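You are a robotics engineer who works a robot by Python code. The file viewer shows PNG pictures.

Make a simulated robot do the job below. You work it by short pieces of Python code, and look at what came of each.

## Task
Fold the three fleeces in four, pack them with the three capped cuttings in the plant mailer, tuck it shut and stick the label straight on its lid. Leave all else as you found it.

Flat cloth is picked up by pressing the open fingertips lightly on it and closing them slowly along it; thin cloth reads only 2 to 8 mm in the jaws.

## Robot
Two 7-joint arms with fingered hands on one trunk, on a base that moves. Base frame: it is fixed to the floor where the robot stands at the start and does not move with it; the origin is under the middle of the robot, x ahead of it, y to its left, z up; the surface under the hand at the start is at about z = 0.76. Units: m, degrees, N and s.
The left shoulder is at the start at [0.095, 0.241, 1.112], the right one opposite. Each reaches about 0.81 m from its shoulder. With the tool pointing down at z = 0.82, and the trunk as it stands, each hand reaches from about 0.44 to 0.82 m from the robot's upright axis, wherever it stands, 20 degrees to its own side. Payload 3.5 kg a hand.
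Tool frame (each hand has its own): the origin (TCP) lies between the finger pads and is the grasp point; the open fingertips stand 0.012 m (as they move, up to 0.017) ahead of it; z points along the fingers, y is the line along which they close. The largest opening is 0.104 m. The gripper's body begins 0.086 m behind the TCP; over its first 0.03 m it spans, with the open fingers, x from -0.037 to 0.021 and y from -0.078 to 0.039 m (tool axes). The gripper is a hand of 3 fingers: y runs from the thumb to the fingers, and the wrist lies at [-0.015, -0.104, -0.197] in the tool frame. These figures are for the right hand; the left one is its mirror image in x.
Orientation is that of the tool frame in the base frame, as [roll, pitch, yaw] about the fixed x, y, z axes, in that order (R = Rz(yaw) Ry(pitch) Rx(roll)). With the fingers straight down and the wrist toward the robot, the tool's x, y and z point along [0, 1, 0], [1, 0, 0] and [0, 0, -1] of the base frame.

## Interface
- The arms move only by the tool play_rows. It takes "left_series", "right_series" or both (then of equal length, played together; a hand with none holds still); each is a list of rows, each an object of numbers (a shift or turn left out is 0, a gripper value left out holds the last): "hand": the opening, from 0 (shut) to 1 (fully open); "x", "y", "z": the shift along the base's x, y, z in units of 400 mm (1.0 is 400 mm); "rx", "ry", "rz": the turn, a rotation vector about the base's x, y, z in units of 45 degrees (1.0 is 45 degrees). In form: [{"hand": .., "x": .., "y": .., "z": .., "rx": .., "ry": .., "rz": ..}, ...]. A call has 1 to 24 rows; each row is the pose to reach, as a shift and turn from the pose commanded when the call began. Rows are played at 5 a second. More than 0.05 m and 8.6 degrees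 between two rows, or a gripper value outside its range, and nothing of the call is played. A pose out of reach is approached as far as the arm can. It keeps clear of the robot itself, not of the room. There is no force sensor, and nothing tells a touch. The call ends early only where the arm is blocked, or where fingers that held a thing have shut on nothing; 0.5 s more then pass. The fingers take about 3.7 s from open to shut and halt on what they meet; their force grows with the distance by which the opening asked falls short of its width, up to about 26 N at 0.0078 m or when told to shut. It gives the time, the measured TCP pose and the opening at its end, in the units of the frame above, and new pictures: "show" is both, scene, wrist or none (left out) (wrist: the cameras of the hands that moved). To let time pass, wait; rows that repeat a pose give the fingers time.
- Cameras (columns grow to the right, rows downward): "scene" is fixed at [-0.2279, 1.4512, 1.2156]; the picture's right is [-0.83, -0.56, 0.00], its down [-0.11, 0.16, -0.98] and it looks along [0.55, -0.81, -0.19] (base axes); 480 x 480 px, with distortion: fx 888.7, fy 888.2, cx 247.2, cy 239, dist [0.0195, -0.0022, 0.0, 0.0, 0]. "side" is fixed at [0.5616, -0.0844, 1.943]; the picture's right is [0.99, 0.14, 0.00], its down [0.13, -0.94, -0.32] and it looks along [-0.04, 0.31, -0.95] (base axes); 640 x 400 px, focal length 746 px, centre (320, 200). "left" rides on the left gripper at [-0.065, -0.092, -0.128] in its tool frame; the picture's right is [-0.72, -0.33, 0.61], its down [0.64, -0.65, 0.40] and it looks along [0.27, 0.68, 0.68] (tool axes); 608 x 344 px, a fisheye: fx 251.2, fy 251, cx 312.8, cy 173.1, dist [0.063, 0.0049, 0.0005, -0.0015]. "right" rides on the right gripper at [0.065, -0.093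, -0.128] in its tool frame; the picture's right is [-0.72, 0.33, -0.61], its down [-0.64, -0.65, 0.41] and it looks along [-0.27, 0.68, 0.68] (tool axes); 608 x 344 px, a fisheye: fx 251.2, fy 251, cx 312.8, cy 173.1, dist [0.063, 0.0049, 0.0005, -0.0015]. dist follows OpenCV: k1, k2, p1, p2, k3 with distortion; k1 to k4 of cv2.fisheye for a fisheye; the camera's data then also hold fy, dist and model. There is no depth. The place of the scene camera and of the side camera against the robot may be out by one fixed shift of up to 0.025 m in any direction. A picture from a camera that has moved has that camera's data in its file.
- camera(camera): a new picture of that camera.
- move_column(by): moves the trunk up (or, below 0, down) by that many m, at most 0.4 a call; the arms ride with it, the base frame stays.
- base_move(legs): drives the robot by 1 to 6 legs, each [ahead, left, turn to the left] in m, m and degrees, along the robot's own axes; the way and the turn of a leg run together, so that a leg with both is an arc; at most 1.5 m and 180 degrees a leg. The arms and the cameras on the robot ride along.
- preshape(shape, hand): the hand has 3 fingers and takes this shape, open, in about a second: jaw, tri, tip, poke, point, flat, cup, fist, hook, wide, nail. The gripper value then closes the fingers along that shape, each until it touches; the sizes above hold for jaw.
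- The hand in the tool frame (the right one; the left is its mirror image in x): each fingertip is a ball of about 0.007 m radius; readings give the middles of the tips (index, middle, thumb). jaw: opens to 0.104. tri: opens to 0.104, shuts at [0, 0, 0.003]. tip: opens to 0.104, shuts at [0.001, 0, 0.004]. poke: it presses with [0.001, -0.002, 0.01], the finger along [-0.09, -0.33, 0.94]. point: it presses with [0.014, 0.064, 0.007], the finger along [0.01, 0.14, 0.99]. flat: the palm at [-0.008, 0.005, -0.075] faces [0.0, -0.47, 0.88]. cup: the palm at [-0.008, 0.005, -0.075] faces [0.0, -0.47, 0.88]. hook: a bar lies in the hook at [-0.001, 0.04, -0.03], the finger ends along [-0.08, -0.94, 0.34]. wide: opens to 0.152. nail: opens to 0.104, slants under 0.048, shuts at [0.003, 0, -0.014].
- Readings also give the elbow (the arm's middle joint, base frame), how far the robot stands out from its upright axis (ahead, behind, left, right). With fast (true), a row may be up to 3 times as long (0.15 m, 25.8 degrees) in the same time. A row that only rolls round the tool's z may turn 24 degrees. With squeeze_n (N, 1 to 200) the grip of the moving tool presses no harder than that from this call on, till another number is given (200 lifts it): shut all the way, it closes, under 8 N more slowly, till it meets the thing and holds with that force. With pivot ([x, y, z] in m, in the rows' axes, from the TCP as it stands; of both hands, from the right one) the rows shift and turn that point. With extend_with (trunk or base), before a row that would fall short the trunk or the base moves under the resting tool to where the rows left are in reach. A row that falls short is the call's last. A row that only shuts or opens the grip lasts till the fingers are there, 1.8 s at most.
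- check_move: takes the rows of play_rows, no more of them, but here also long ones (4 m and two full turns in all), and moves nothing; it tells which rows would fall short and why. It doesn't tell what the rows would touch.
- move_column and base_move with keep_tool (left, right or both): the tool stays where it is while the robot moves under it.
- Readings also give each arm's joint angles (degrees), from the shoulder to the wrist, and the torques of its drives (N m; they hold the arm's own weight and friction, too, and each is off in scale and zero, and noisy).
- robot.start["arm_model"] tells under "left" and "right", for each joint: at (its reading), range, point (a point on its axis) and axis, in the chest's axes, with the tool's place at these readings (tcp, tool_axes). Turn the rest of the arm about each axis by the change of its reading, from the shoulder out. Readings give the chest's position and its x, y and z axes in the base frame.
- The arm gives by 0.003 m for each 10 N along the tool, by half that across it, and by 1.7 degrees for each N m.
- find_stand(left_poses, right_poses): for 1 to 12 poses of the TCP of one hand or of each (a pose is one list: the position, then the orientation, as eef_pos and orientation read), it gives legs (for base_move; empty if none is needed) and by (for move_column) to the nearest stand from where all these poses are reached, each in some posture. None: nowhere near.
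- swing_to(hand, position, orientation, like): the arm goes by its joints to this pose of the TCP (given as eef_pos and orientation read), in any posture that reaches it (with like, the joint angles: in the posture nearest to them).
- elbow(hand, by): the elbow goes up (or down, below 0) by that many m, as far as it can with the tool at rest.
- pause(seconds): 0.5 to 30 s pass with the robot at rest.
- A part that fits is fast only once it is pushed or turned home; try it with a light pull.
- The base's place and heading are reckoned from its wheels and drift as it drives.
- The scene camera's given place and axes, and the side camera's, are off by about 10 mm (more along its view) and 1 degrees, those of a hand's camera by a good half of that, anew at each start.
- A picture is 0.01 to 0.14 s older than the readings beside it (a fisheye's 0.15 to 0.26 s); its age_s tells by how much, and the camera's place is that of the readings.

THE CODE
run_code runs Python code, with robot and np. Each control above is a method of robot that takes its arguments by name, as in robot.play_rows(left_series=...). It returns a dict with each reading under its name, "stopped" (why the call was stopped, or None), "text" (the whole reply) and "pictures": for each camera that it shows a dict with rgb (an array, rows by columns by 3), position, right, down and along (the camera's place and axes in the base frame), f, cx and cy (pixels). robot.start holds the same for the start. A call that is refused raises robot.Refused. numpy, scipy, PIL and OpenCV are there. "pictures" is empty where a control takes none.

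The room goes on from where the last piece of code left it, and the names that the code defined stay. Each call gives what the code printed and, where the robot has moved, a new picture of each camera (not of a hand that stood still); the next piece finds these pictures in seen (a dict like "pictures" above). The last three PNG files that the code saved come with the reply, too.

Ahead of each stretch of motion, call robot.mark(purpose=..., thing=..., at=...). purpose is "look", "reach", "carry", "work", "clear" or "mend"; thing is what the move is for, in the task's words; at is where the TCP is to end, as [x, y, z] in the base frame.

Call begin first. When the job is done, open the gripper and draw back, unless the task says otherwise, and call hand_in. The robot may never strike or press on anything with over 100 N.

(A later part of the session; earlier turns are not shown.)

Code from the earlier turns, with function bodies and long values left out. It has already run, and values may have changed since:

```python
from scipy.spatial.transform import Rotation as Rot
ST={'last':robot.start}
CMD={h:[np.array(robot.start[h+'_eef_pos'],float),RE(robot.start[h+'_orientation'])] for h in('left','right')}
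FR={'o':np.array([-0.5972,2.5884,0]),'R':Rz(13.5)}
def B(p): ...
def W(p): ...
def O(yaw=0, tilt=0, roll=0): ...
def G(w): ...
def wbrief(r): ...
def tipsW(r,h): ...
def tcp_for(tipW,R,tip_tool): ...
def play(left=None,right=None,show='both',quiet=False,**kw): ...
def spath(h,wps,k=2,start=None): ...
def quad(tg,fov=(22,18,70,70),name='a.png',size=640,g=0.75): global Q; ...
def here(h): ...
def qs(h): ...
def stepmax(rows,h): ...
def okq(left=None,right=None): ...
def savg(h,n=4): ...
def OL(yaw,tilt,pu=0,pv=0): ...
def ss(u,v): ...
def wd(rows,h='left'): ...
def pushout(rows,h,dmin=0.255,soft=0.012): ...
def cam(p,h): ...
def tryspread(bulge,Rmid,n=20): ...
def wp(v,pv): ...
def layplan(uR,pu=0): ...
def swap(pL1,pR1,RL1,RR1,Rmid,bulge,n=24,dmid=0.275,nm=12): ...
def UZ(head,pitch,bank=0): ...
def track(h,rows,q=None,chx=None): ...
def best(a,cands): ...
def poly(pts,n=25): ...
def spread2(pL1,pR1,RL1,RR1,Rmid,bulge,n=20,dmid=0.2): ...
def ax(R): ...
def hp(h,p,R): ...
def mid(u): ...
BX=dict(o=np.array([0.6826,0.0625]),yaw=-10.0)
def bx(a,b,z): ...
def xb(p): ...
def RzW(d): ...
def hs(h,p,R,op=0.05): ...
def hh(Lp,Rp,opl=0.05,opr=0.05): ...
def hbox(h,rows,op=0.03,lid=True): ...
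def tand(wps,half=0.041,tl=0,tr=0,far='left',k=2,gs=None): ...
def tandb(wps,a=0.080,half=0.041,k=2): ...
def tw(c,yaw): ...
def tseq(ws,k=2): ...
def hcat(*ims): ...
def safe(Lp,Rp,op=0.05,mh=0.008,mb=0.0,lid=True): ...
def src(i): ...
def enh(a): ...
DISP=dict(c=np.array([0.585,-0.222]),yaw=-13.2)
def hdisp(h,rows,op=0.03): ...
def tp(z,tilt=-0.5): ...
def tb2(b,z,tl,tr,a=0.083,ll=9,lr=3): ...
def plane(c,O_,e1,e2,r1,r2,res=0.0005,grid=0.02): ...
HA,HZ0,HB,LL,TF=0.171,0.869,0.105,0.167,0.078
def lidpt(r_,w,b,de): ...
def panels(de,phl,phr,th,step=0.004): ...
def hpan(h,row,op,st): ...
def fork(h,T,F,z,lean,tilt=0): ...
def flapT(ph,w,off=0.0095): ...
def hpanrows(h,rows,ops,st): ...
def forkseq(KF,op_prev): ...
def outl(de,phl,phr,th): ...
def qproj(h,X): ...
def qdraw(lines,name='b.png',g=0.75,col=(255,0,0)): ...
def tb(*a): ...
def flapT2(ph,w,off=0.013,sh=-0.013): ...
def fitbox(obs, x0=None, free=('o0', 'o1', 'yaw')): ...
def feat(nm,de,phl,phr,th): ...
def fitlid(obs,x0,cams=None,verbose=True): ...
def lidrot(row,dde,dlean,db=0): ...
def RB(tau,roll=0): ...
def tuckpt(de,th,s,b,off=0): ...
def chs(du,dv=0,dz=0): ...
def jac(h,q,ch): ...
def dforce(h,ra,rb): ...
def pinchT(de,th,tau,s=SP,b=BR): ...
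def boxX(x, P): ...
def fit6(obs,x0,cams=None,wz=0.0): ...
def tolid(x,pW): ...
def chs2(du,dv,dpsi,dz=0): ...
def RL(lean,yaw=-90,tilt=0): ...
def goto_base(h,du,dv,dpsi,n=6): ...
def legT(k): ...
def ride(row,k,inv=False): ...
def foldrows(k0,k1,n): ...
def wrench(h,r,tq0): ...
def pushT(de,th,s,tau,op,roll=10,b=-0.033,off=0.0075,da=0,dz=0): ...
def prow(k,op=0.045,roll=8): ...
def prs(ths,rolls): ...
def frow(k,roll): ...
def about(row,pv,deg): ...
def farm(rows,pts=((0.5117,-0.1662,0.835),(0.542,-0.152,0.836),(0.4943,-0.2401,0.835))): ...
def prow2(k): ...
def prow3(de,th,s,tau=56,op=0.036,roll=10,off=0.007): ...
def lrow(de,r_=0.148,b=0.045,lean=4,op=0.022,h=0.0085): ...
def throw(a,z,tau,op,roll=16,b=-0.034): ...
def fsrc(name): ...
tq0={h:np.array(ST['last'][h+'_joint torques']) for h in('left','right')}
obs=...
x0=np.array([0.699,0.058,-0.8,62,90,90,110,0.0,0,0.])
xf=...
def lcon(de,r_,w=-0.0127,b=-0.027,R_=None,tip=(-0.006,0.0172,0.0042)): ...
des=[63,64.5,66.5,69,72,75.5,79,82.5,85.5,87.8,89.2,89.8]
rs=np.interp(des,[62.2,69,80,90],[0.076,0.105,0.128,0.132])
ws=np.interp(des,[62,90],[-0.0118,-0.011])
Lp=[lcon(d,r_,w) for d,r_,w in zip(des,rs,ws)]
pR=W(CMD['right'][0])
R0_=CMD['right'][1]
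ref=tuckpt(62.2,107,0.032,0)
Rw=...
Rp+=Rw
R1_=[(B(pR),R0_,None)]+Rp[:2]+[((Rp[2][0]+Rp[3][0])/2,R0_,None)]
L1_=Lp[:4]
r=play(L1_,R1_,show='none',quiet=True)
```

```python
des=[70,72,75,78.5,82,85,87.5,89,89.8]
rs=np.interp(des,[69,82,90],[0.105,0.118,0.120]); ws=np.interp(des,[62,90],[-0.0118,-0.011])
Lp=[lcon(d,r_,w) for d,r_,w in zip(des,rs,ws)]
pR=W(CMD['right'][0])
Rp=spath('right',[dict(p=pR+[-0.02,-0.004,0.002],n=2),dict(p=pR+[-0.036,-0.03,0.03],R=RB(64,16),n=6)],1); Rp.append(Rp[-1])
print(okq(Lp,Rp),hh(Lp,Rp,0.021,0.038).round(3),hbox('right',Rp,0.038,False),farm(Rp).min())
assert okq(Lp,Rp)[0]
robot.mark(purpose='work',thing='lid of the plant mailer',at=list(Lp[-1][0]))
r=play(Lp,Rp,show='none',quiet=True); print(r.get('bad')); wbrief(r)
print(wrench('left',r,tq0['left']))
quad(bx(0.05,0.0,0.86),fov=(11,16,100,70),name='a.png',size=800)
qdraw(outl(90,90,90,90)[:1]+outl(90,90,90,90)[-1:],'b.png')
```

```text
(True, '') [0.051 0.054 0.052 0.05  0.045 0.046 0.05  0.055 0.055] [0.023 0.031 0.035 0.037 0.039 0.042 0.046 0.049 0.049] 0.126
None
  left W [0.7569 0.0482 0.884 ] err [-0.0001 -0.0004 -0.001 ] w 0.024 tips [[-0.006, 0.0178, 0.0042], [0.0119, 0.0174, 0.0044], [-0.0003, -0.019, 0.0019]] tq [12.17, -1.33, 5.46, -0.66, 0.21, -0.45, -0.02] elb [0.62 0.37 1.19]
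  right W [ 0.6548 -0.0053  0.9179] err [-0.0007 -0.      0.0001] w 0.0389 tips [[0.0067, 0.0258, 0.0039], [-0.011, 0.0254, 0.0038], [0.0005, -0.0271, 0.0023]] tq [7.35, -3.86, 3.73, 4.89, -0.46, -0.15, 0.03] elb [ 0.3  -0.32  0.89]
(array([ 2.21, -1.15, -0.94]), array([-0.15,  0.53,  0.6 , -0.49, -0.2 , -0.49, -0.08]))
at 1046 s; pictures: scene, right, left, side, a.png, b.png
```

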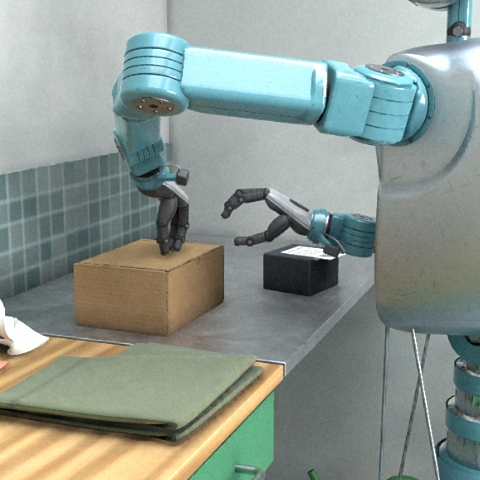

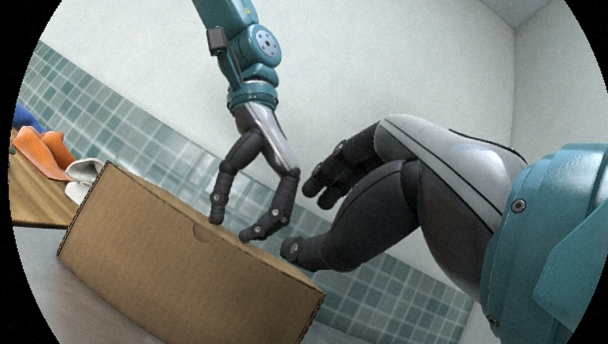

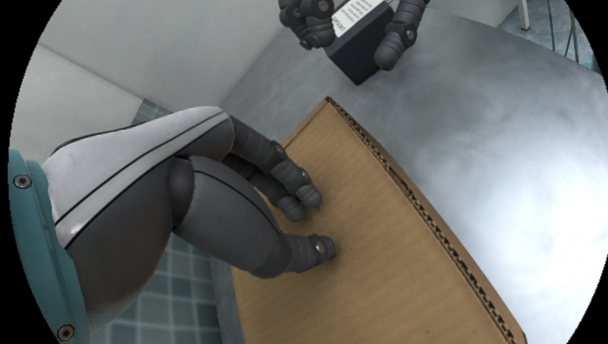

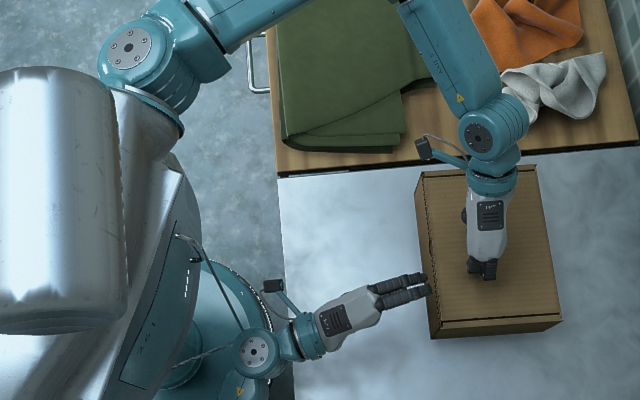

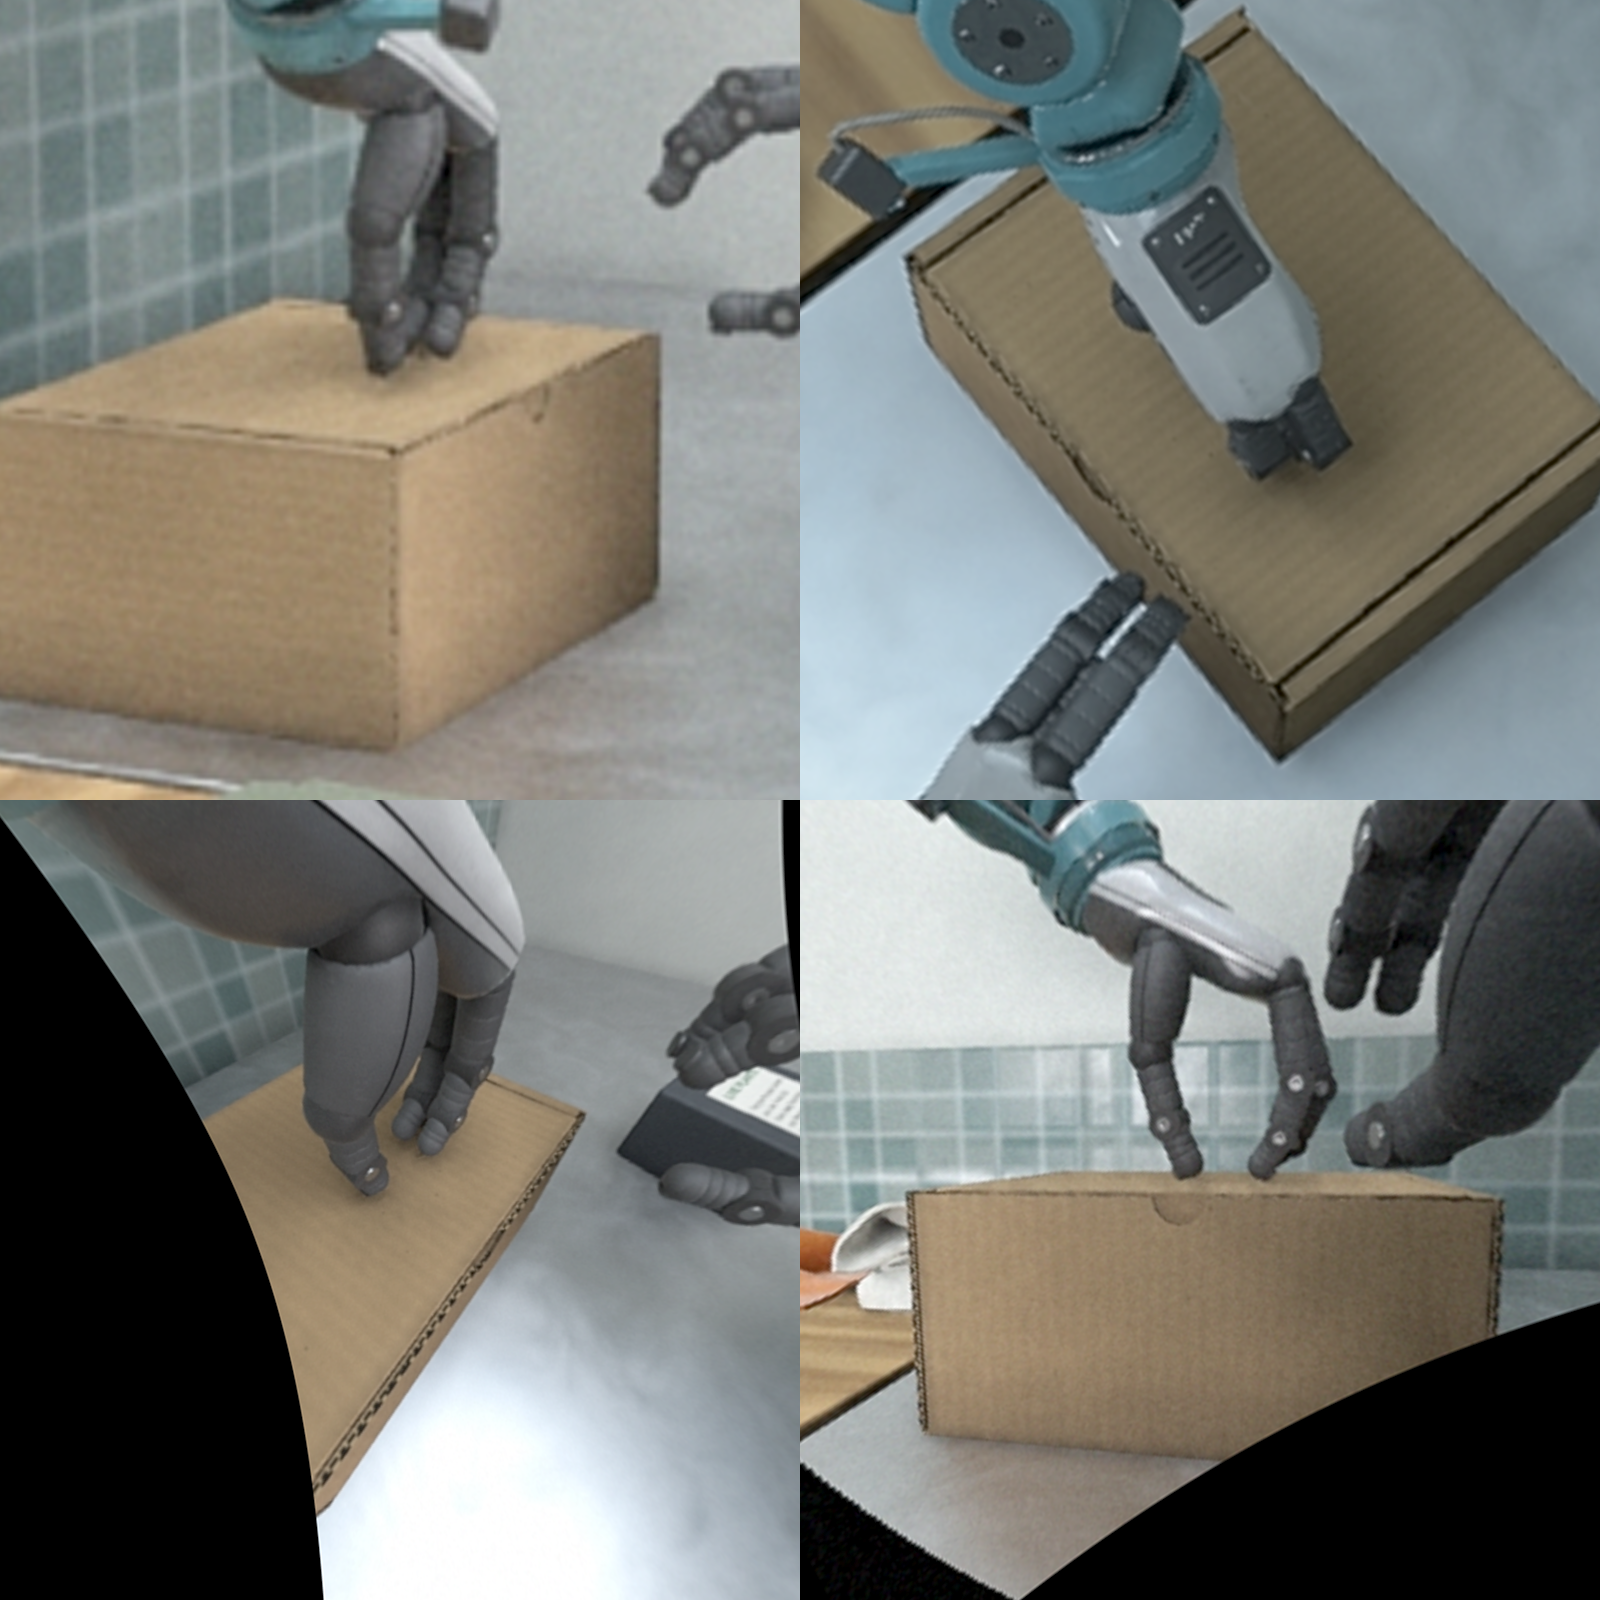

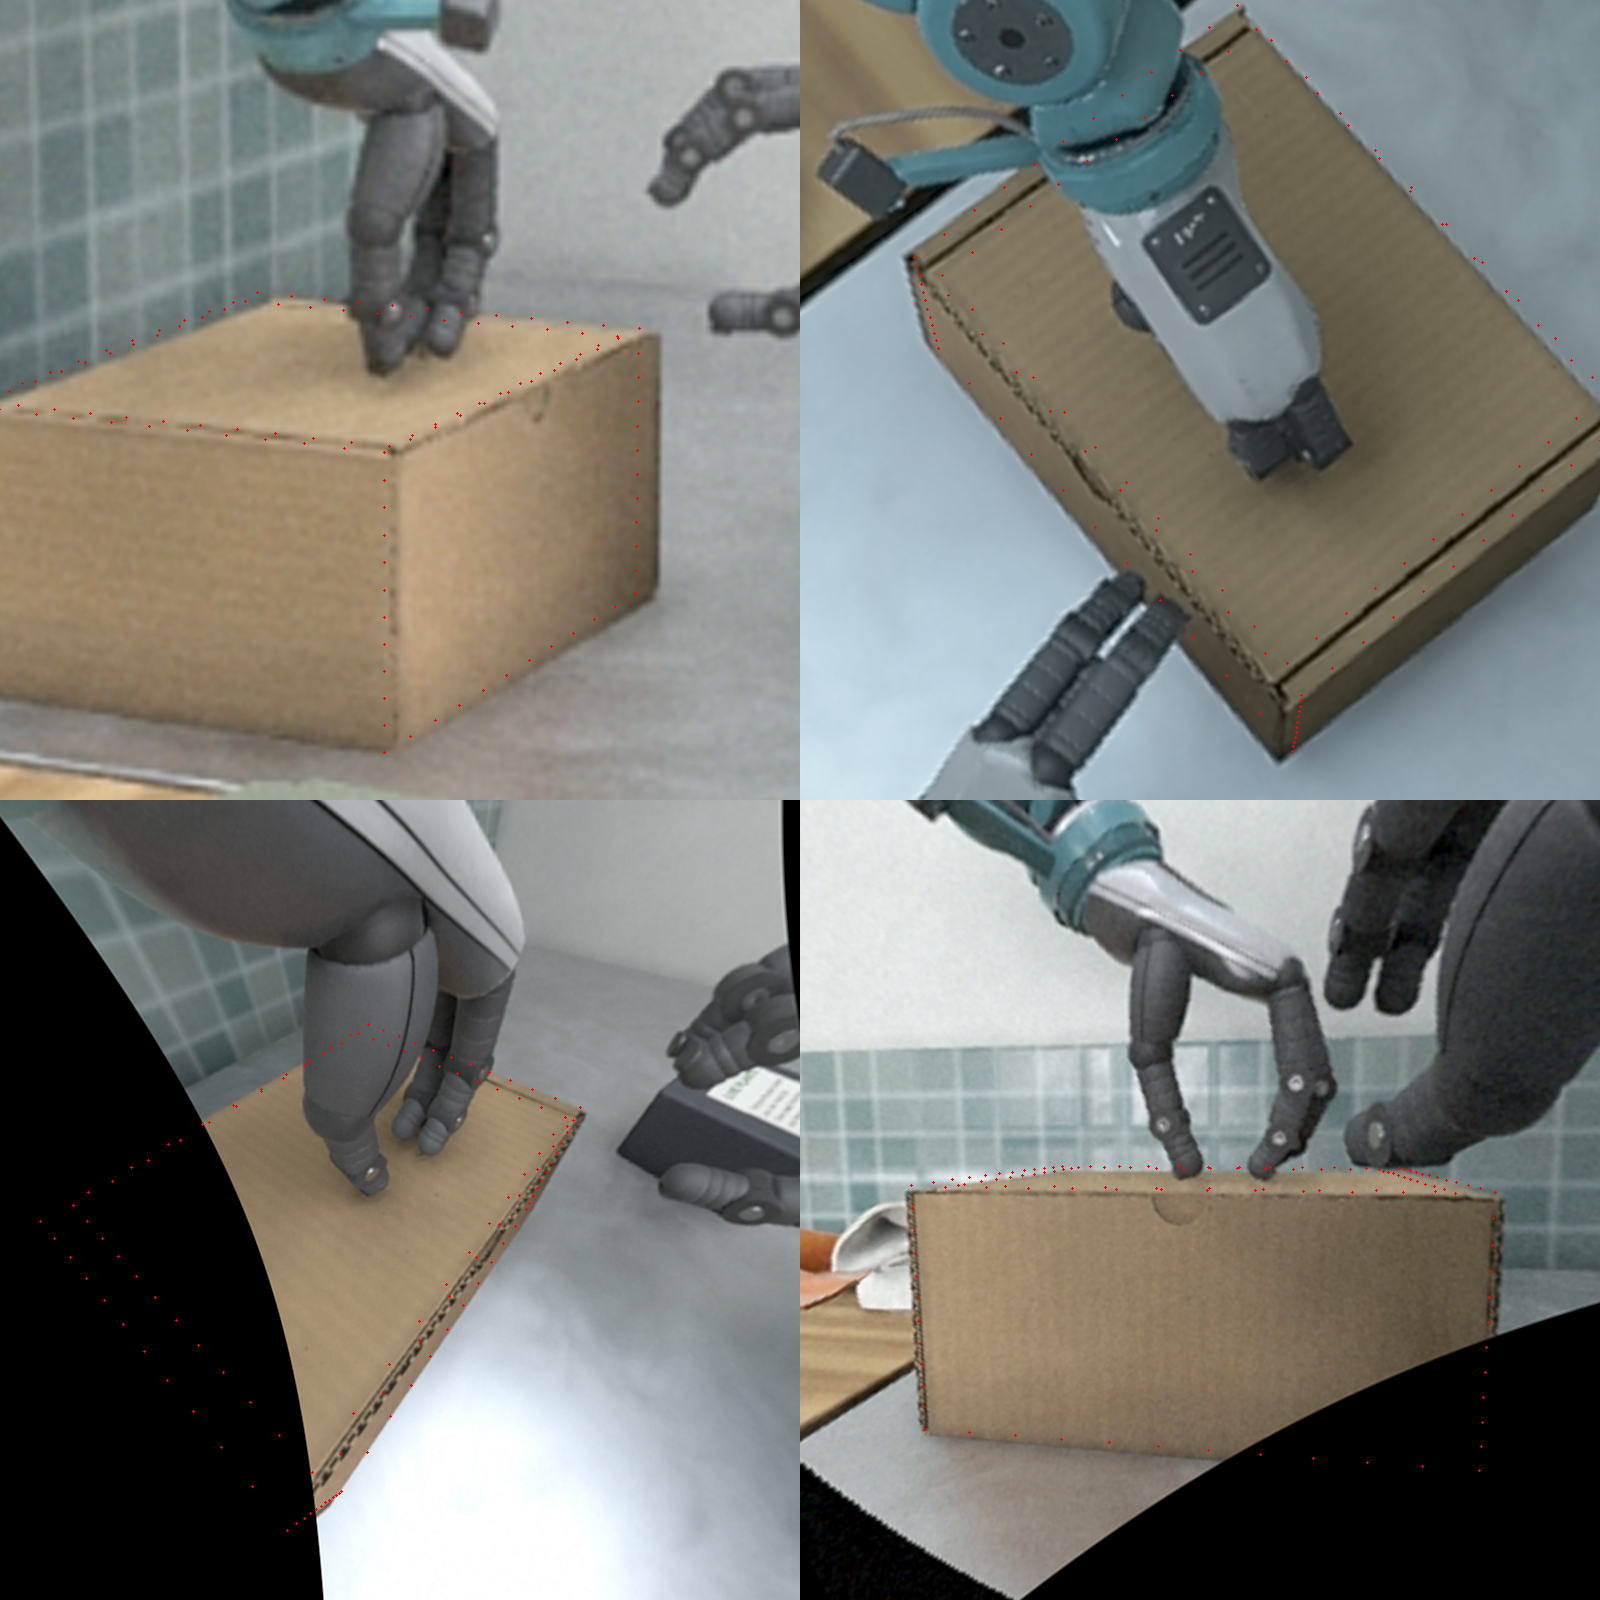

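```python
quad(bx(0.02,0.0,0.87),fov=(4,8,40,30),name='a.png',size=700)
quad([0.555,-0.215,0.83],fov=(6,11,26,60),name='b.png',size=800)
print(fsrc('ortho'))
print([t_.round(4) for t_ in tipsW(r,'left')])
```

```text
code2: def ortho(p,x0,x1,y0,y1,z,res=0.001,grid=0.05):
    # picture up = +x, picture left = +y
    xs=np.arange(x1,x0,-res); ys=np.arange(y1,y0,-res)
    XX,YY=np.meshgrid(xs,ys,indexing='ij')
    uv=proj(p,np.stack([XX,YY,np.full_like(XX,z)],-1)).astype(np.float32)
    im=cv2.remap(p['rgb'],uv[...,0],uv[...,1],cv2.INTER_CUBIC)
    im=np.ascontiguousarray(im)
    if grid:
        ov=im.copy()
        for x in np.arange(np.ceil(x0/grid)*grid,x1,grid):
            r=int(round((x1-x)/res)); cv2.line(ov,(0,r),(im.shape[1],r),(255,255,0),1); cv2.putText(im,'%.2f'%x,(2,r-2),0,0.45,(255,0,0),1);cv2.putText(ov,'%.2f'%x,(2,r-2),0,0.45,(255,0,0),1)
        for y in np.arange(np.ceil(y0/grid)*grid,y1,grid):
            c=int(round((y1-y)/res)); cv2.line(ov,(c,0),(c,im.shape[0]),(255,255,0),1); cv2.putText(im,'%.2f'%y,(c+2,12),0,0.45,(255,0,0),1);cv2.putText(ov,'%.2f'%y,(c+2,12),0,0.45,(255,0,0),1)
        im=cv2.addWeighted(im,0.7,ov,0.3,0)
    return im

[array([0.7508, 0.0305, 0.8795]), array([0.7687, 0.0305, 0.8805]), array([0.7572, 0.0672, 0.882 ])]
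at 1046 s; pictures: a.png, b.png
```

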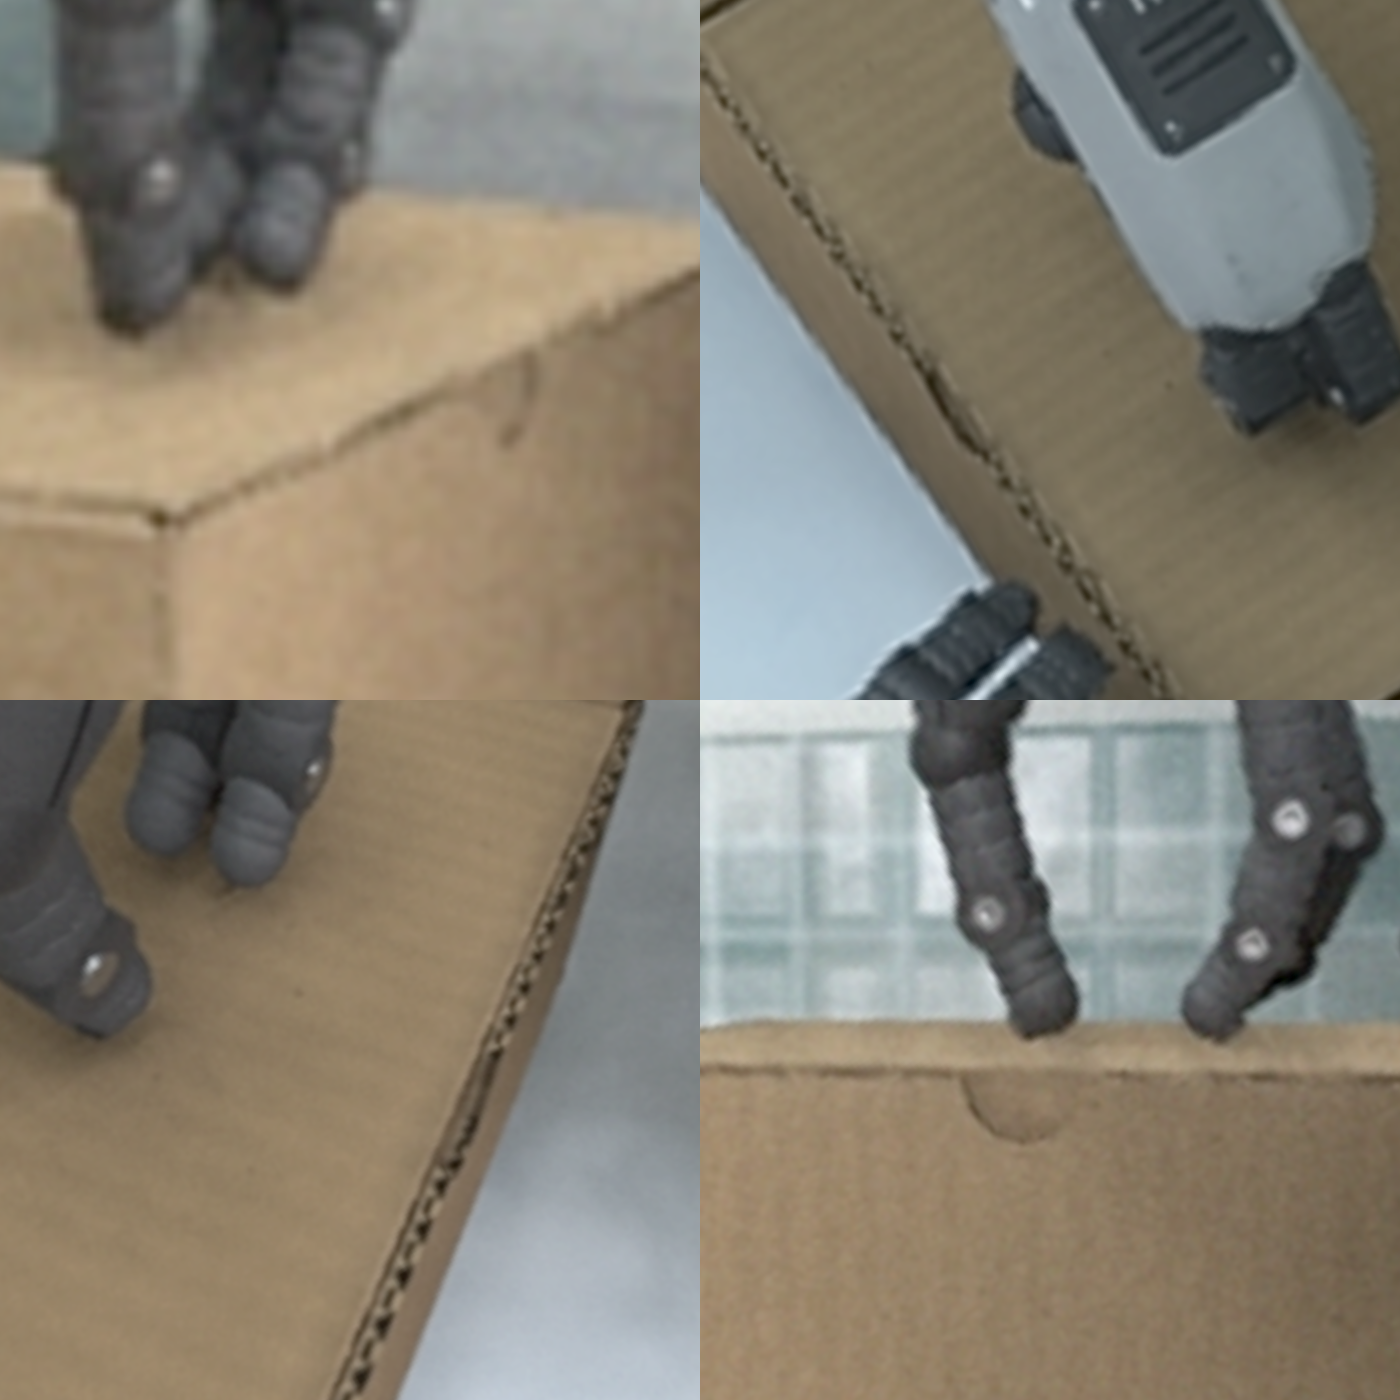

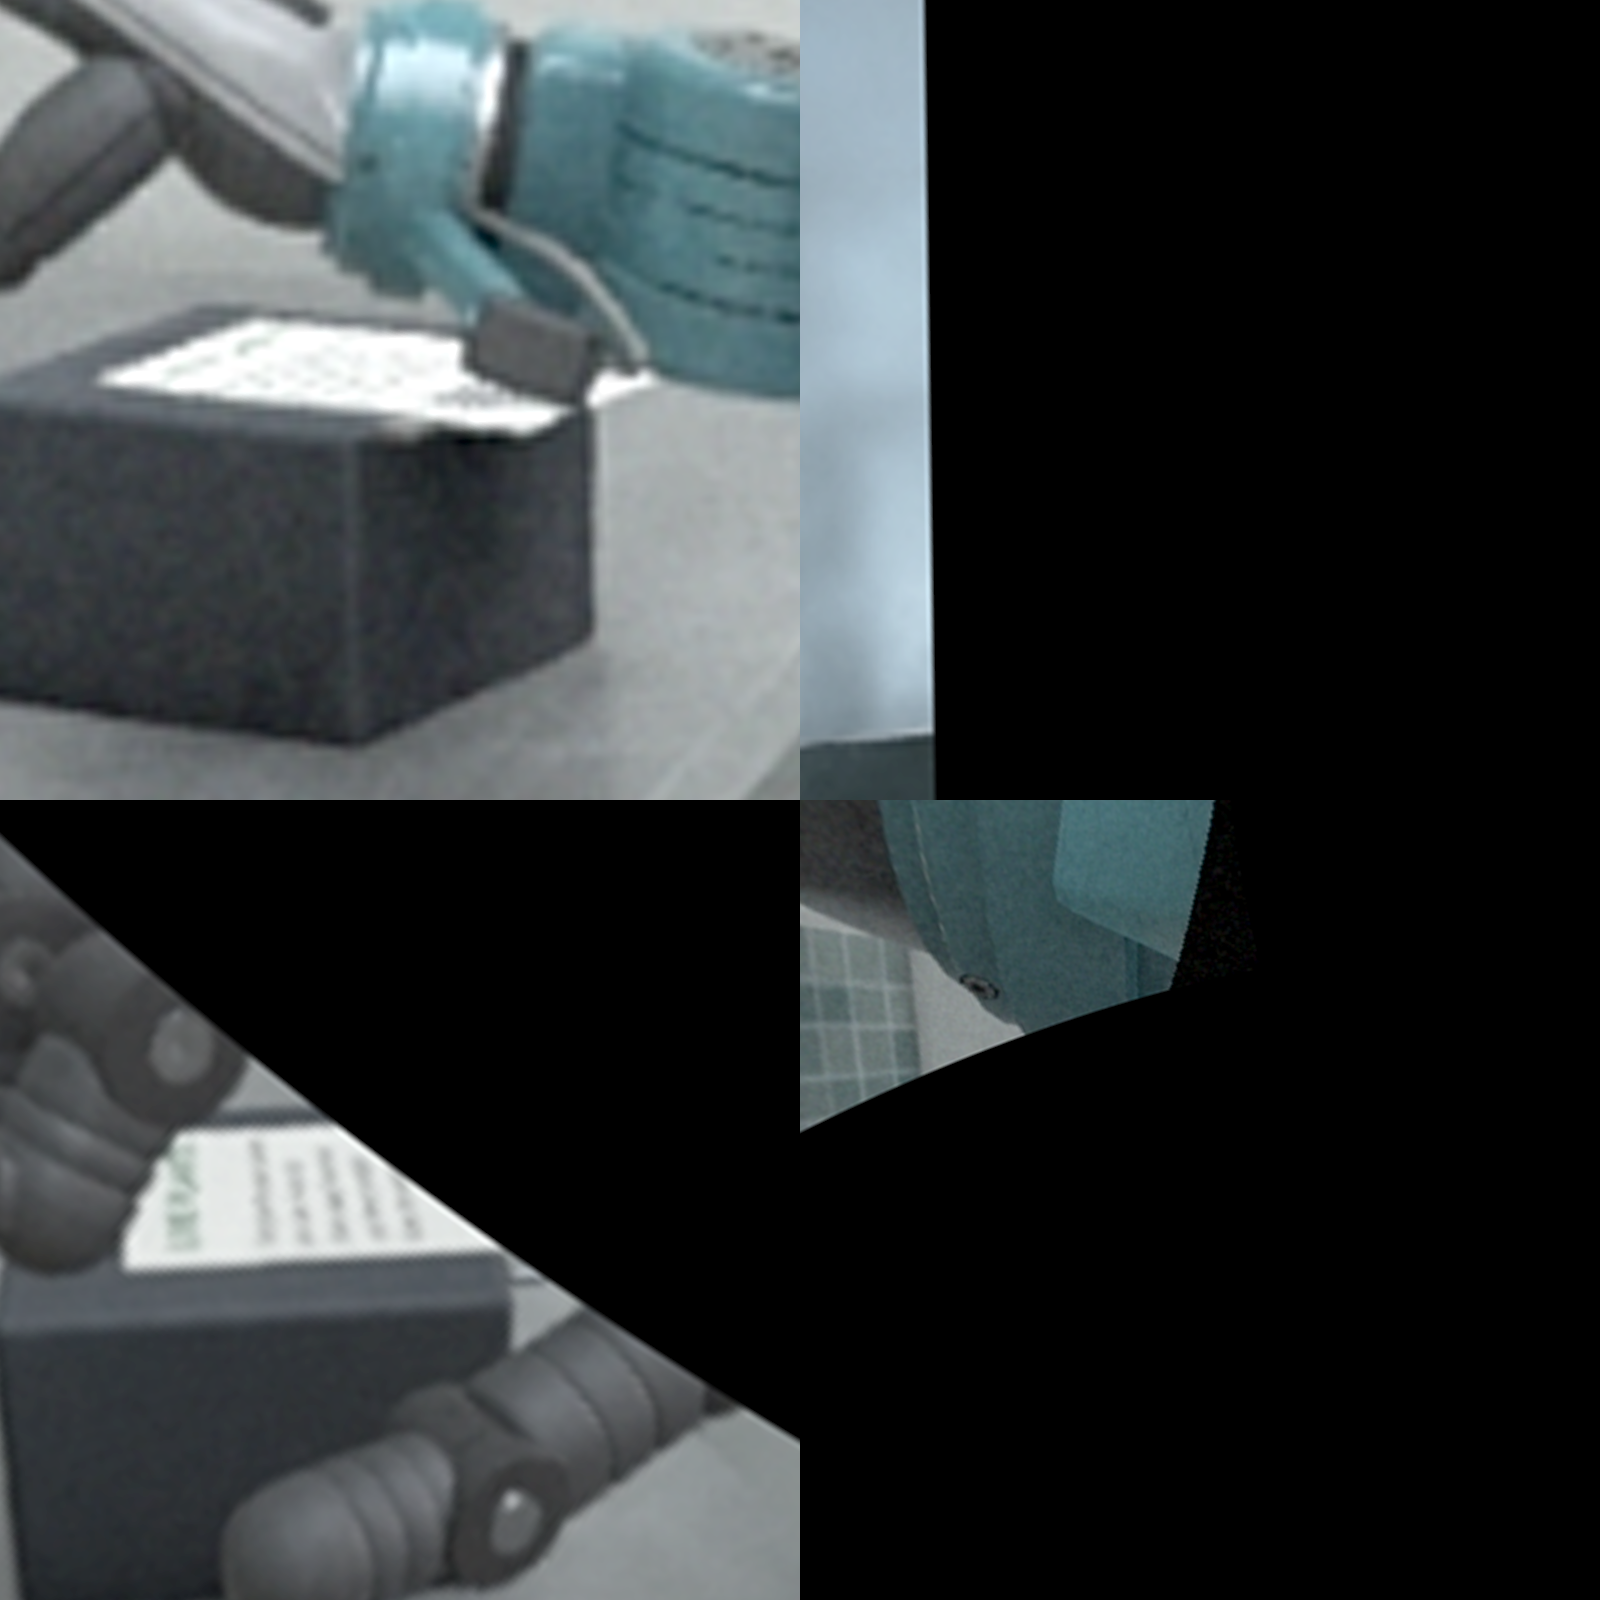

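```python
for n in ('chs2','track','okq','hs','hbox','hdisp','farm','hh','goto_base','qs','here','sync','G','seg','hold'):
    print(fsrc(n))
```

```text
code432: def chs2(du,dv,dpsi,dz=0):
    r=ST['last']; c=chest(r); o=np.array([*r['robot x, y, heading'][:2],0]); Rr=Rot.from_euler('z',dpsi,degrees=True)
    return (o+Rr.apply(c[0]-o)+FR['R'].apply([du,dv,dz]),Rr.as_matrix()@c[1])

code234: def track(h,rows,q=None,chx=None):
    chx=chest(ST['last']) if chx is None else chx; q=qs(h) if q is None else q; out=[]
    for p,R_,g in rows:
        q,e=ik(h,p,R_,chx,q); pts=fk(h,q,chx)[2]; out.append((q.copy(),e,W(pts[3]),W(pts[5])))
    return out

code83: def okq(left=None,right=None):
    import io,contextlib
    b=io.StringIO()
    with contextlib.redirect_stdout(b): v=ok(left,right)
    return v,b.getvalue().split('\n')[0][:170]

code314: def hs(h,p,R,op=0.05):
    s=1 if h=='right' else -1; o=op/2
    S=[([0.006,0.007+o,0.004],0.008),([-0.011,0.007+o,0.004],0.008),([0,-0.008-o,0.003],0.009),
       ([0.012,0.028+o*0.7,-0.012],0.010),([-0.017,0.028+o*0.7,-0.012],0.010),([0.013,0.038+o*0.55,-0.032],0.011),([-0.018,0.038+o*0.55,-0.032],0.011),
       ([0.010,0.036+o*0.3,-0.058],0.011),([-0.016,0.036+o*0.3,-0.058],0.011),([0.007,0.030,-0.082],0.013),([-0.02,0.030,-0.082],0.013),
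       ([0,-0.025-o*0.8,-0.018],0.011),([0,-0.036-o*0.5,-0.04],0.014),([0,-0.036-o*0.2,-0.07],0.018),
       ([-0.007,0.0,-0.105],0.028),([-0.008,-0.04,-0.115],0.03),([-0.011,-0.066,-0.145],0.038),([-0.015,-0.104,-0.197],0.05),([0.065,-0.092,-0.128],0.024),([0.035,-0.085,-0.145],0.012)]
    A=ax(R); P=np.array([[v[0]*s,v[1],v[2]] for v,_ in S])@A+np.array(p)
    return P,np.array([q for _,q in S])

code314: def hbox(h,rows,op=0.03,lid=True):
    out=[]
    for x in rows:
        P,rad=hs(h,W(x[0]),x[1],op); Pb=np.array([xb(q) for q in P]); m=9
        boxes=[([0,-0.118,0.76],[0.004,0.118,0.87]),([0,-0.118,0.76],[0.172,-0.106,0.87]),([0,0.106,0.76],[0.172,0.118,0.87]),([0.168,-0.118,0.76],[0.173,0.118,0.87])]
        if lid: boxes+=[([0.166,-0.108,0.87],[0.178,0.108,1.115]),([0.166,-0.2,0.87],[0.178,0.2,1.04])]
        for lo,hi in boxes:
            d=np.linalg.norm(np.maximum(np.maximum(np.array(lo)-Pb,Pb-np.array(hi)),0),axis=1)-rad; m=min(m,d.min())
        out.append(m)
    return np.round(out,3)

code375: def hdisp(h,rows,op=0.03):
    out=[]; t=np.radians(DISP['yaw']); M=np.array([[np.cos(t),np.sin(t)],[-np.sin(t),np.cos(t)]])
    for x in rows:
        P,rad=hs(h,W(x[0]),x[1],op); Pb=np.c_[(P[:,:2]-DISP['c'])@M.T,P[:,2]]; m=9
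        for lo,hi in (([-0.058,-0.058,0.76],[0.058,0.058,0.836]),([-0.086,-0.039,0.832],[0.03,0.039,0.837])):
            m=min(m,(np.linalg.norm(np.maximum(np.maximum(np.array(lo)-Pb,Pb-np.array(hi)),0),axis=1)-rad).min())
        out.append(m)
    return np.round(out,3)

code453: def farm(rows,pts=((0.5117,-0.1662,0.835),(0.542,-0.152,0.836),(0.4943,-0.2401,0.835))):
    o=[]
    for t in track('right',rows):
        e,w_=t[2],t[3]; d=w_-e; o.append(min(np.linalg.norm(e+d*np.clip((np.array(p)-e)@d/(d@d),0,1)-p) for p in pts))
    return np.round(o,3)

code314: def hh(Lp,Rp,opl=0.05,opr=0.05):
    out=[]
    for x,y in zip(Lp,Rp):
        P,a=hs('left',W(x[0]),x[1],opl); Q_,b=hs('right',W(y[0]),y[1],opr)
        out.append((np.linalg.norm(P[:,None]-Q_[None],axis=2)-a[:,None]-b[None]).min())
    return np.round(out,3)

code432: def goto_base(h,du,dv,dpsi,n=6):
    q=qs(h)
    for k in range(1,n+1): q,e=ik(h,CMD[h][0],CMD[h][1],chs2(du*k/n,dv*k/n,dpsi*k/n),q)
    return q,e

code82: def qs(h): return np.array(ST['last'][h+'_joint angles'],float)

code80: def here(h): return W(CMD[h][0])

code4: def sync(r,hands=('left','right')):
    for h in hands: CMD[h]=[np.array(r[h+'_eef_pos'],float),RE(r[h+'_orientation'])]

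code19: def G(w): return w/0.1036

code4: def seg(p0,R0,p1,R1,n=None,v=0.04,w=7.0,g0=None,g1=None,ease=True):
    p0=np.asarray(p0,float);p1=np.asarray(p1,float)
    ang=(R1*R0.inv()).magnitude()*180/np.pi
    k=1.25 if ease else 1
    if n is None: n=max(1,int(np.ceil(k*max(np.linalg.norm(p1-p0)/v,ang/w))))
    rv=(R1*R0.inv()).as_rotvec(); out=[]
    for i in range(1,n+1):
        t=i/n
        if ease: t=0.5*t+0.5*t*t*(3-2*t)
        g=None if g1 is None else (g1 if g0 is None else g0+(g1-g0)*t)
        out.append((p0+(p1-p0)*t,Rot.from_rotvec(rv*t)*R0,g))
    return out

code100: def hold(h,g,n=1): return [(CMD[h][0],CMD[h][1],g)]*n
at 1046 s; pictures: none, as the robot has not moved
```

```python
for n in ('ik','fk','chest','ok'):
    print(fsrc(n))
am=robot.start['arm_model']
print(am['right'] if not isinstance(am['right'],dict) else {k:v for k,v in am['right'].items()})
print(qs('right'),qs('left'))
print(ST['last']['text'])
```

```text
code11: def ik(h,p,R,ch,q0,wq=1e-4):
    rg=np.array(AM[h]['range']);q0=np.clip(q0,rg[:,0]+.01,rg[:,1]-.01)
    def f(q):
        P,T,_=fk(h,q,ch)
        return np.r_[P-p,0.2*(T*R.inv()).as_rotvec(),wq*np.radians(q-q0)*10]
    s_=least_squares(f,q0,bounds=(rg[:,0],rg[:,1]));return s_.x,np.linalg.norm(s_.fun[:6])

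code11: def fk(h,q,ch):
    m=AM[h];R=np.eye(3);t=np.zeros(3);pts=[]
    for i in range(7):
        a=np.array(m['axis'][i]);a=a/np.linalg.norm(a);p=np.array(m['point'][i])
        pts.append(R@p+t)
        Ri=Rot.from_rotvec(a*np.radians(q[i]-m['at'][i])).as_matrix()
        t=t+R@(p-Ri@p);R=R@Ri
    P=R@np.array(m['tcp'])+t; T=R@np.array(m['tool_axes']).T
    c,A=ch
    return A@P+c,Rot.from_matrix(A@T),np.array(pts)@A.T+c

code11: def chest(r):
    return np.array(r['chest position']),np.array(r['chest axes']).T

code48: def ok(left=None,right=None):
    def sub(x):
        if not x or len(x)<=24: return x
        idx=np.unique(np.linspace(0,len(x)-1,24).round().astype(int)); return [x[i] for i in idx]
    if left and right:
        n=max(len(left),len(right)); left=list(left)+[left[-1]]*(n-len(left)); right=list(right)+[right[-1]]*(n-len(right))
    t=check(sub(left),sub(right))
    if 'every row is in reach' in t: return True
    print(t[:700]); return False

{'at': [109.45, 12.02, -87.67, 112.9, -118.5, 97.22, -81.56], 'range': [[-66.0, 170.0], [-23.0, 147.0], [-147.0, 147.0], [2.0, 144.0], [-164.0, 164.0], [-115.0, 115.0], [-172.0, 172.0]], 'point': [[0.02, -0.1735, 0.0], [0.02, -0.2405, 0.0], [0.1035, -0.2594, 0.0295], [0.3034, -0.2752, 0.1013], [0.3129, -0.1824, 0.1087], [0.2768, 0.0034, 0.1034], [0.3184, 0.0034, 0.0675]], 'axis': [[0.0, -1.0, 0.0], [0.3329, 0.0, -0.943], [0.9223, -0.2082, 0.3256], [-0.3406, -0.0398, 0.9394], [-0.1907, 0.9813, -0.0276], [-0.6466, -0.1467, -0.7486], [0.7567, 0.0005, -0.6537]], 'slides': [False, False, False, False, False, False, False], 'tcp': [0.4205, 0.0186, -0.0673], 'tool_axes': [[-0.0003, 1.0, 0.0004], [0.9775, 0.0002, 0.2109], [0.2109, 0.0005, -0.9775]]}
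[ 40.7  14.6 -81.8 108.2 -66.8 -50.5  97.5] [ 116.2   52.5 -125.5   98.8  -58.    33.8  133.7]
time_s: 1045.7
left_eef_pos: [0.7095, 0.2016, 0.884]
left_orientation: [179.7, -3.9, 11.4]
left_width: 0.024
left_shape: jaw
left_fingertips: [[-0.006, 0.0178, 0.0042], [0.0119, 0.0174, 0.0044], [-0.0003, -0.019, 0.0019]]
left_joint angles: [116.2, 52.5, -125.5, 98.8, -58.0, 33.8, 133.7]
left_joint torques: [12.17, -1.33, 5.46, -0.66, 0.21, -0.45, -0.02]
left_elbow: [0.506, 0.485, 1.189]
right_eef_pos: [0.6217, 0.1268, 0.9179]
right_orientation: [115.0, -7.0, 116.9]
right_width: 0.0389
right_shape: jaw
right_fingertips: [[0.0067, 0.0258, 0.0039], [-0.011, 0.0254, 0.0038], [0.0005, -0.0271, 0.0023]]
right_joint angles: [40.7, 14.6, -81.8, 108.2, -66.8, -50.5, 97.5]
right_joint torques: [7.35, -3.86, 3.73, 4.89, -0.46, -0.15, 0.03]
right_elbow: [0.348, -0.254, 0.894]
left joints allow a turn about the tool's z of: [320.0, -10.0]
right joints allow a turn about the tool's z of: [50.0, -160.0]
trunk travel left (down, up): [-0.246, 0.508]
robot x, y, heading: [0.1552, 0.0665, -8.9]
stands out: [0.56, 0.24, 0.54, 0.34]
chest position: [0.2185, 0.0586, 1.1526]
chest axes: [[0.9733, -0.1499, -0.174], [0.1522, 0.9884, 0.0001], [0.172, -0.0265, 0.9847]]
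at 1046 s; pictures: none, as the robot has not moved
```

```python
print(DISP, fsrc('RzW'))
LY=-13.2; LE=np.array([0.503,-0.2032,0.835])
def ldir(y=None): 
    t=np.radians(LY if y is None else y); return np.array([np.cos(t),np.sin(t),0]),np.array([-np.sin(t),np.cos(t),0])
def pickpose(rel,tau,depth=0.012,side=0.0,dz=0.0):
    R_=O(LY+rel,tau,0); d,l=ldir()
    return dict(p=tcp_for(LE+d*depth+l*side+[0,0,dz],R_,np.array([0,0,0.0035])),R=R_)
def RW(axis,deg): return FR['R']*Rot.from_rotvec(np.radians(deg)*np.array(axis,float))*FR['R'].inv()
def hhand(y): t=np.radians(y); return np.array([np.cos(t),np.sin(t),0])
for rel in (15,25,35,45):
  for tau in (80,88):
    w=pickpose(rel,tau); hd_=hhand(LY+rel)
    pre=w['p']-0.04*hd_
    rows=spath('right',[dict(p=[0.545,-0.15,0.935],R=O(LY+rel,66,5),n=5),dict(p=pre+[-0.005,-0.01,0.065],R=O(LY+rel,72),n=4),dict(p=pre,R=w['R'],n=4),dict(p=w['p'],R=w['R'],n=3)],1)
    T_=track('right',rows)
    print(rel,tau,okq(None,rows),'q',T_[-1][0].round(0),'e',round(max(t[1] for t in T_),4),'elb',T_[-1][2].round(2),'wr',T_[-1][3].round(3),'hdisp',hdisp('right',rows,0.03)[:-2].min(),farm(rows).min())
```

```text
{'c': array([ 0.585, -0.222]), 'yaw': -13.2} code292: def RzW(d): return Rot.from_euler('z',d,degrees=True)

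15 80 (True, '') q [  26.   45.  -88.  104. -111.  -77.  132.] e 0.0 elb [ 0.17 -0.42  0.92] wr [ 0.299 -0.228  0.767] hdisp 0.012 0.136
15 88 (True, '') q [  27.   41.  -89.   95. -117.  -85.  137.] e 0.0 elb [ 0.18 -0.4   0.91] wr [ 0.311 -0.227  0.738] hdisp 0.013 0.136
25 80 (True, '') q [  30.   49.  -89.  103. -117.  -72.  144.] e 0.0 elb [ 0.17 -0.43  0.94] wr [ 0.307 -0.265  0.767] hdisp 0.012 0.131
25 88 (True, '') q [  30.   44.  -89.   94. -122.  -81.  148.] e 0.0 elb [ 0.18 -0.42  0.93] wr [ 0.318 -0.263  0.738] hdisp 0.012 0.131
35 80 (True, '') q [  34.   51.  -91.  100. -123.  -70.  157.] e 0.0 elb [ 0.18 -0.45  0.96] wr [ 0.32  -0.3    0.767] hdisp 0.012 0.126
35 88 (True, '') q [  34.   46.  -91.   91. -128.  -80.  160.] e 0.0 elb [ 0.19 -0.43  0.94] wr [ 0.331 -0.296  0.738] hdisp 0.012 0.126
45 80 (True, '') q [  42.   52.  -97.   96. -129.  -70.  169.] e 0.0 elb [ 0.19 -0.46  0.97] wr [ 0.339 -0.332  0.767] hdisp 0.01 0.121
45 88 (True, '') q [  40.   47.  -96.   87. -132.  -81.  171.] e 0.0 elb [ 0.21 -0.44  0.95] wr [ 0.349 -0.326  0.738] hdisp 0.009 0.121
at 1046 s; pictures: scene, side
```

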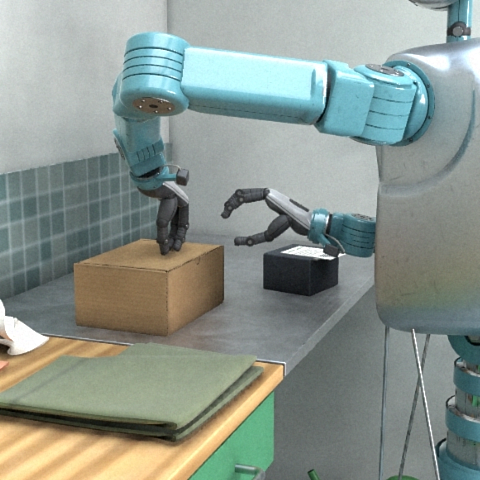

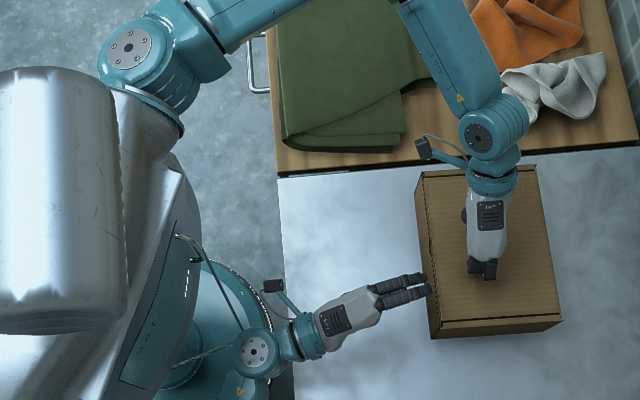

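```python
def hsolid(h,rows,op,lo,hi,frame=None):
    out=[]
    for x in rows:
        P,rad=hs(h,W(x[0]),x[1],op)
        if frame: P=np.array([frame(q) for q in P])
        out.append((np.linalg.norm(np.maximum(np.maximum(np.array(lo)-P,P-np.array(hi)),0),axis=1)-rad).min())
    return np.round(out,3)
def htab(h,rows,op=0.03): return hsolid(h,rows,op,[0.474,-0.7,0],[1.1,0.25,0.76])
def hmail(h,rows,op=0.0): return hsolid(h,rows,op,[0,-0.118,0.76],[0.173,0.118,0.871],xb)
REL,TP=15,84
wP=pickpose(REL,TP); hd_=hhand(LY+REL); pre=wP['p']-0.036*hd_
Rp=spath('right',[dict(p=[0.575,-0.115,0.945],R=O(9,65,8),n=4,g0=G(0.038),g1=G(0.03)),dict(p=[0.485,-0.205,0.925],R=O(LY+REL+3,71),n=4,g1=G(0.03)),dict(p=pre+[-0.006,-0.002,0.035],R=O(LY+REL,80),n=3,g1=G(0.03)),dict(p=pre,R=wP['R'],n=3,g1=G(0.03))],1)
Lp=spath('left',[dict(p=here('left')+[0.006,0.004,0.03],n=3,g0=G(0.022),g1=G(0.018)),dict(p=[0.822,0.115,0.955],R=RL(3),n=7,g0=G(0.018),g1=G(0.004))],1)
print(okq(Lp,Rp),stepmax(Rp,'right'),stepmax(Lp,'left'))
print(hdisp('right',Rp,0.03),htab('right',Rp),farm(Rp),hmail('right',Rp,0.035).min(),sep='\n')
print([t[2].round(2) for t in track('right',Rp)][::3])
print(htab('right',[(B(wP['p']),wP['R'],None)]))
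```

```text
(True, '') (3.4, np.float64(0.035)) (0.2, np.float64(0.014))
[0.08  0.079 0.081 0.075 0.067 0.06  0.059 0.055 0.043 0.03  0.022 0.019
 0.018 0.017]
[0.11  0.124 0.136 0.145 0.142 0.136 0.13  0.122 0.107 0.089 0.072 0.059
 0.047 0.034]
[0.132 0.141 0.156 0.169 0.181 0.197 0.215 0.229 0.233 0.235 0.238 0.239
 0.239 0.241]
0.069
[array([ 0.29, -0.35,  0.9 ]), array([ 0.22, -0.43,  0.94]), array([ 0.15, -0.46,  0.97]), array([ 0.13, -0.45,  0.96]), array([ 0.15, -0.42,  0.93])]
[0.023]
at 1046 s; pictures: scene, side
```

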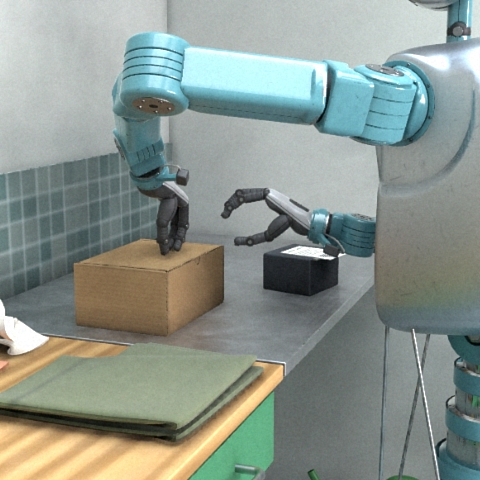

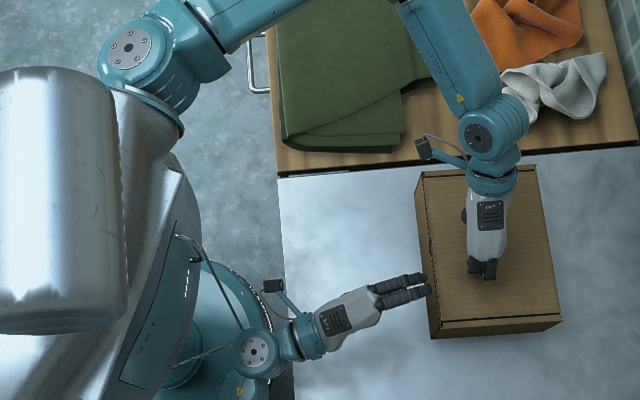

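```python
LAB=np.array([[0.5117,-0.1662,0.835],[0.4943,-0.2401,0.835],[0.6045,-0.2647,0.835],[0.622,-0.1925,0.835]])
def wl(P): return [[xb(p) for p in list(P)+[P[0]]]]
quad([0.555,-0.215,0.83],fov=(6,11,26,60),name='b.png',size=600)
qdraw(wl(LAB),'b.png')
```

```text
at 1046 s; pictures: b.png
```

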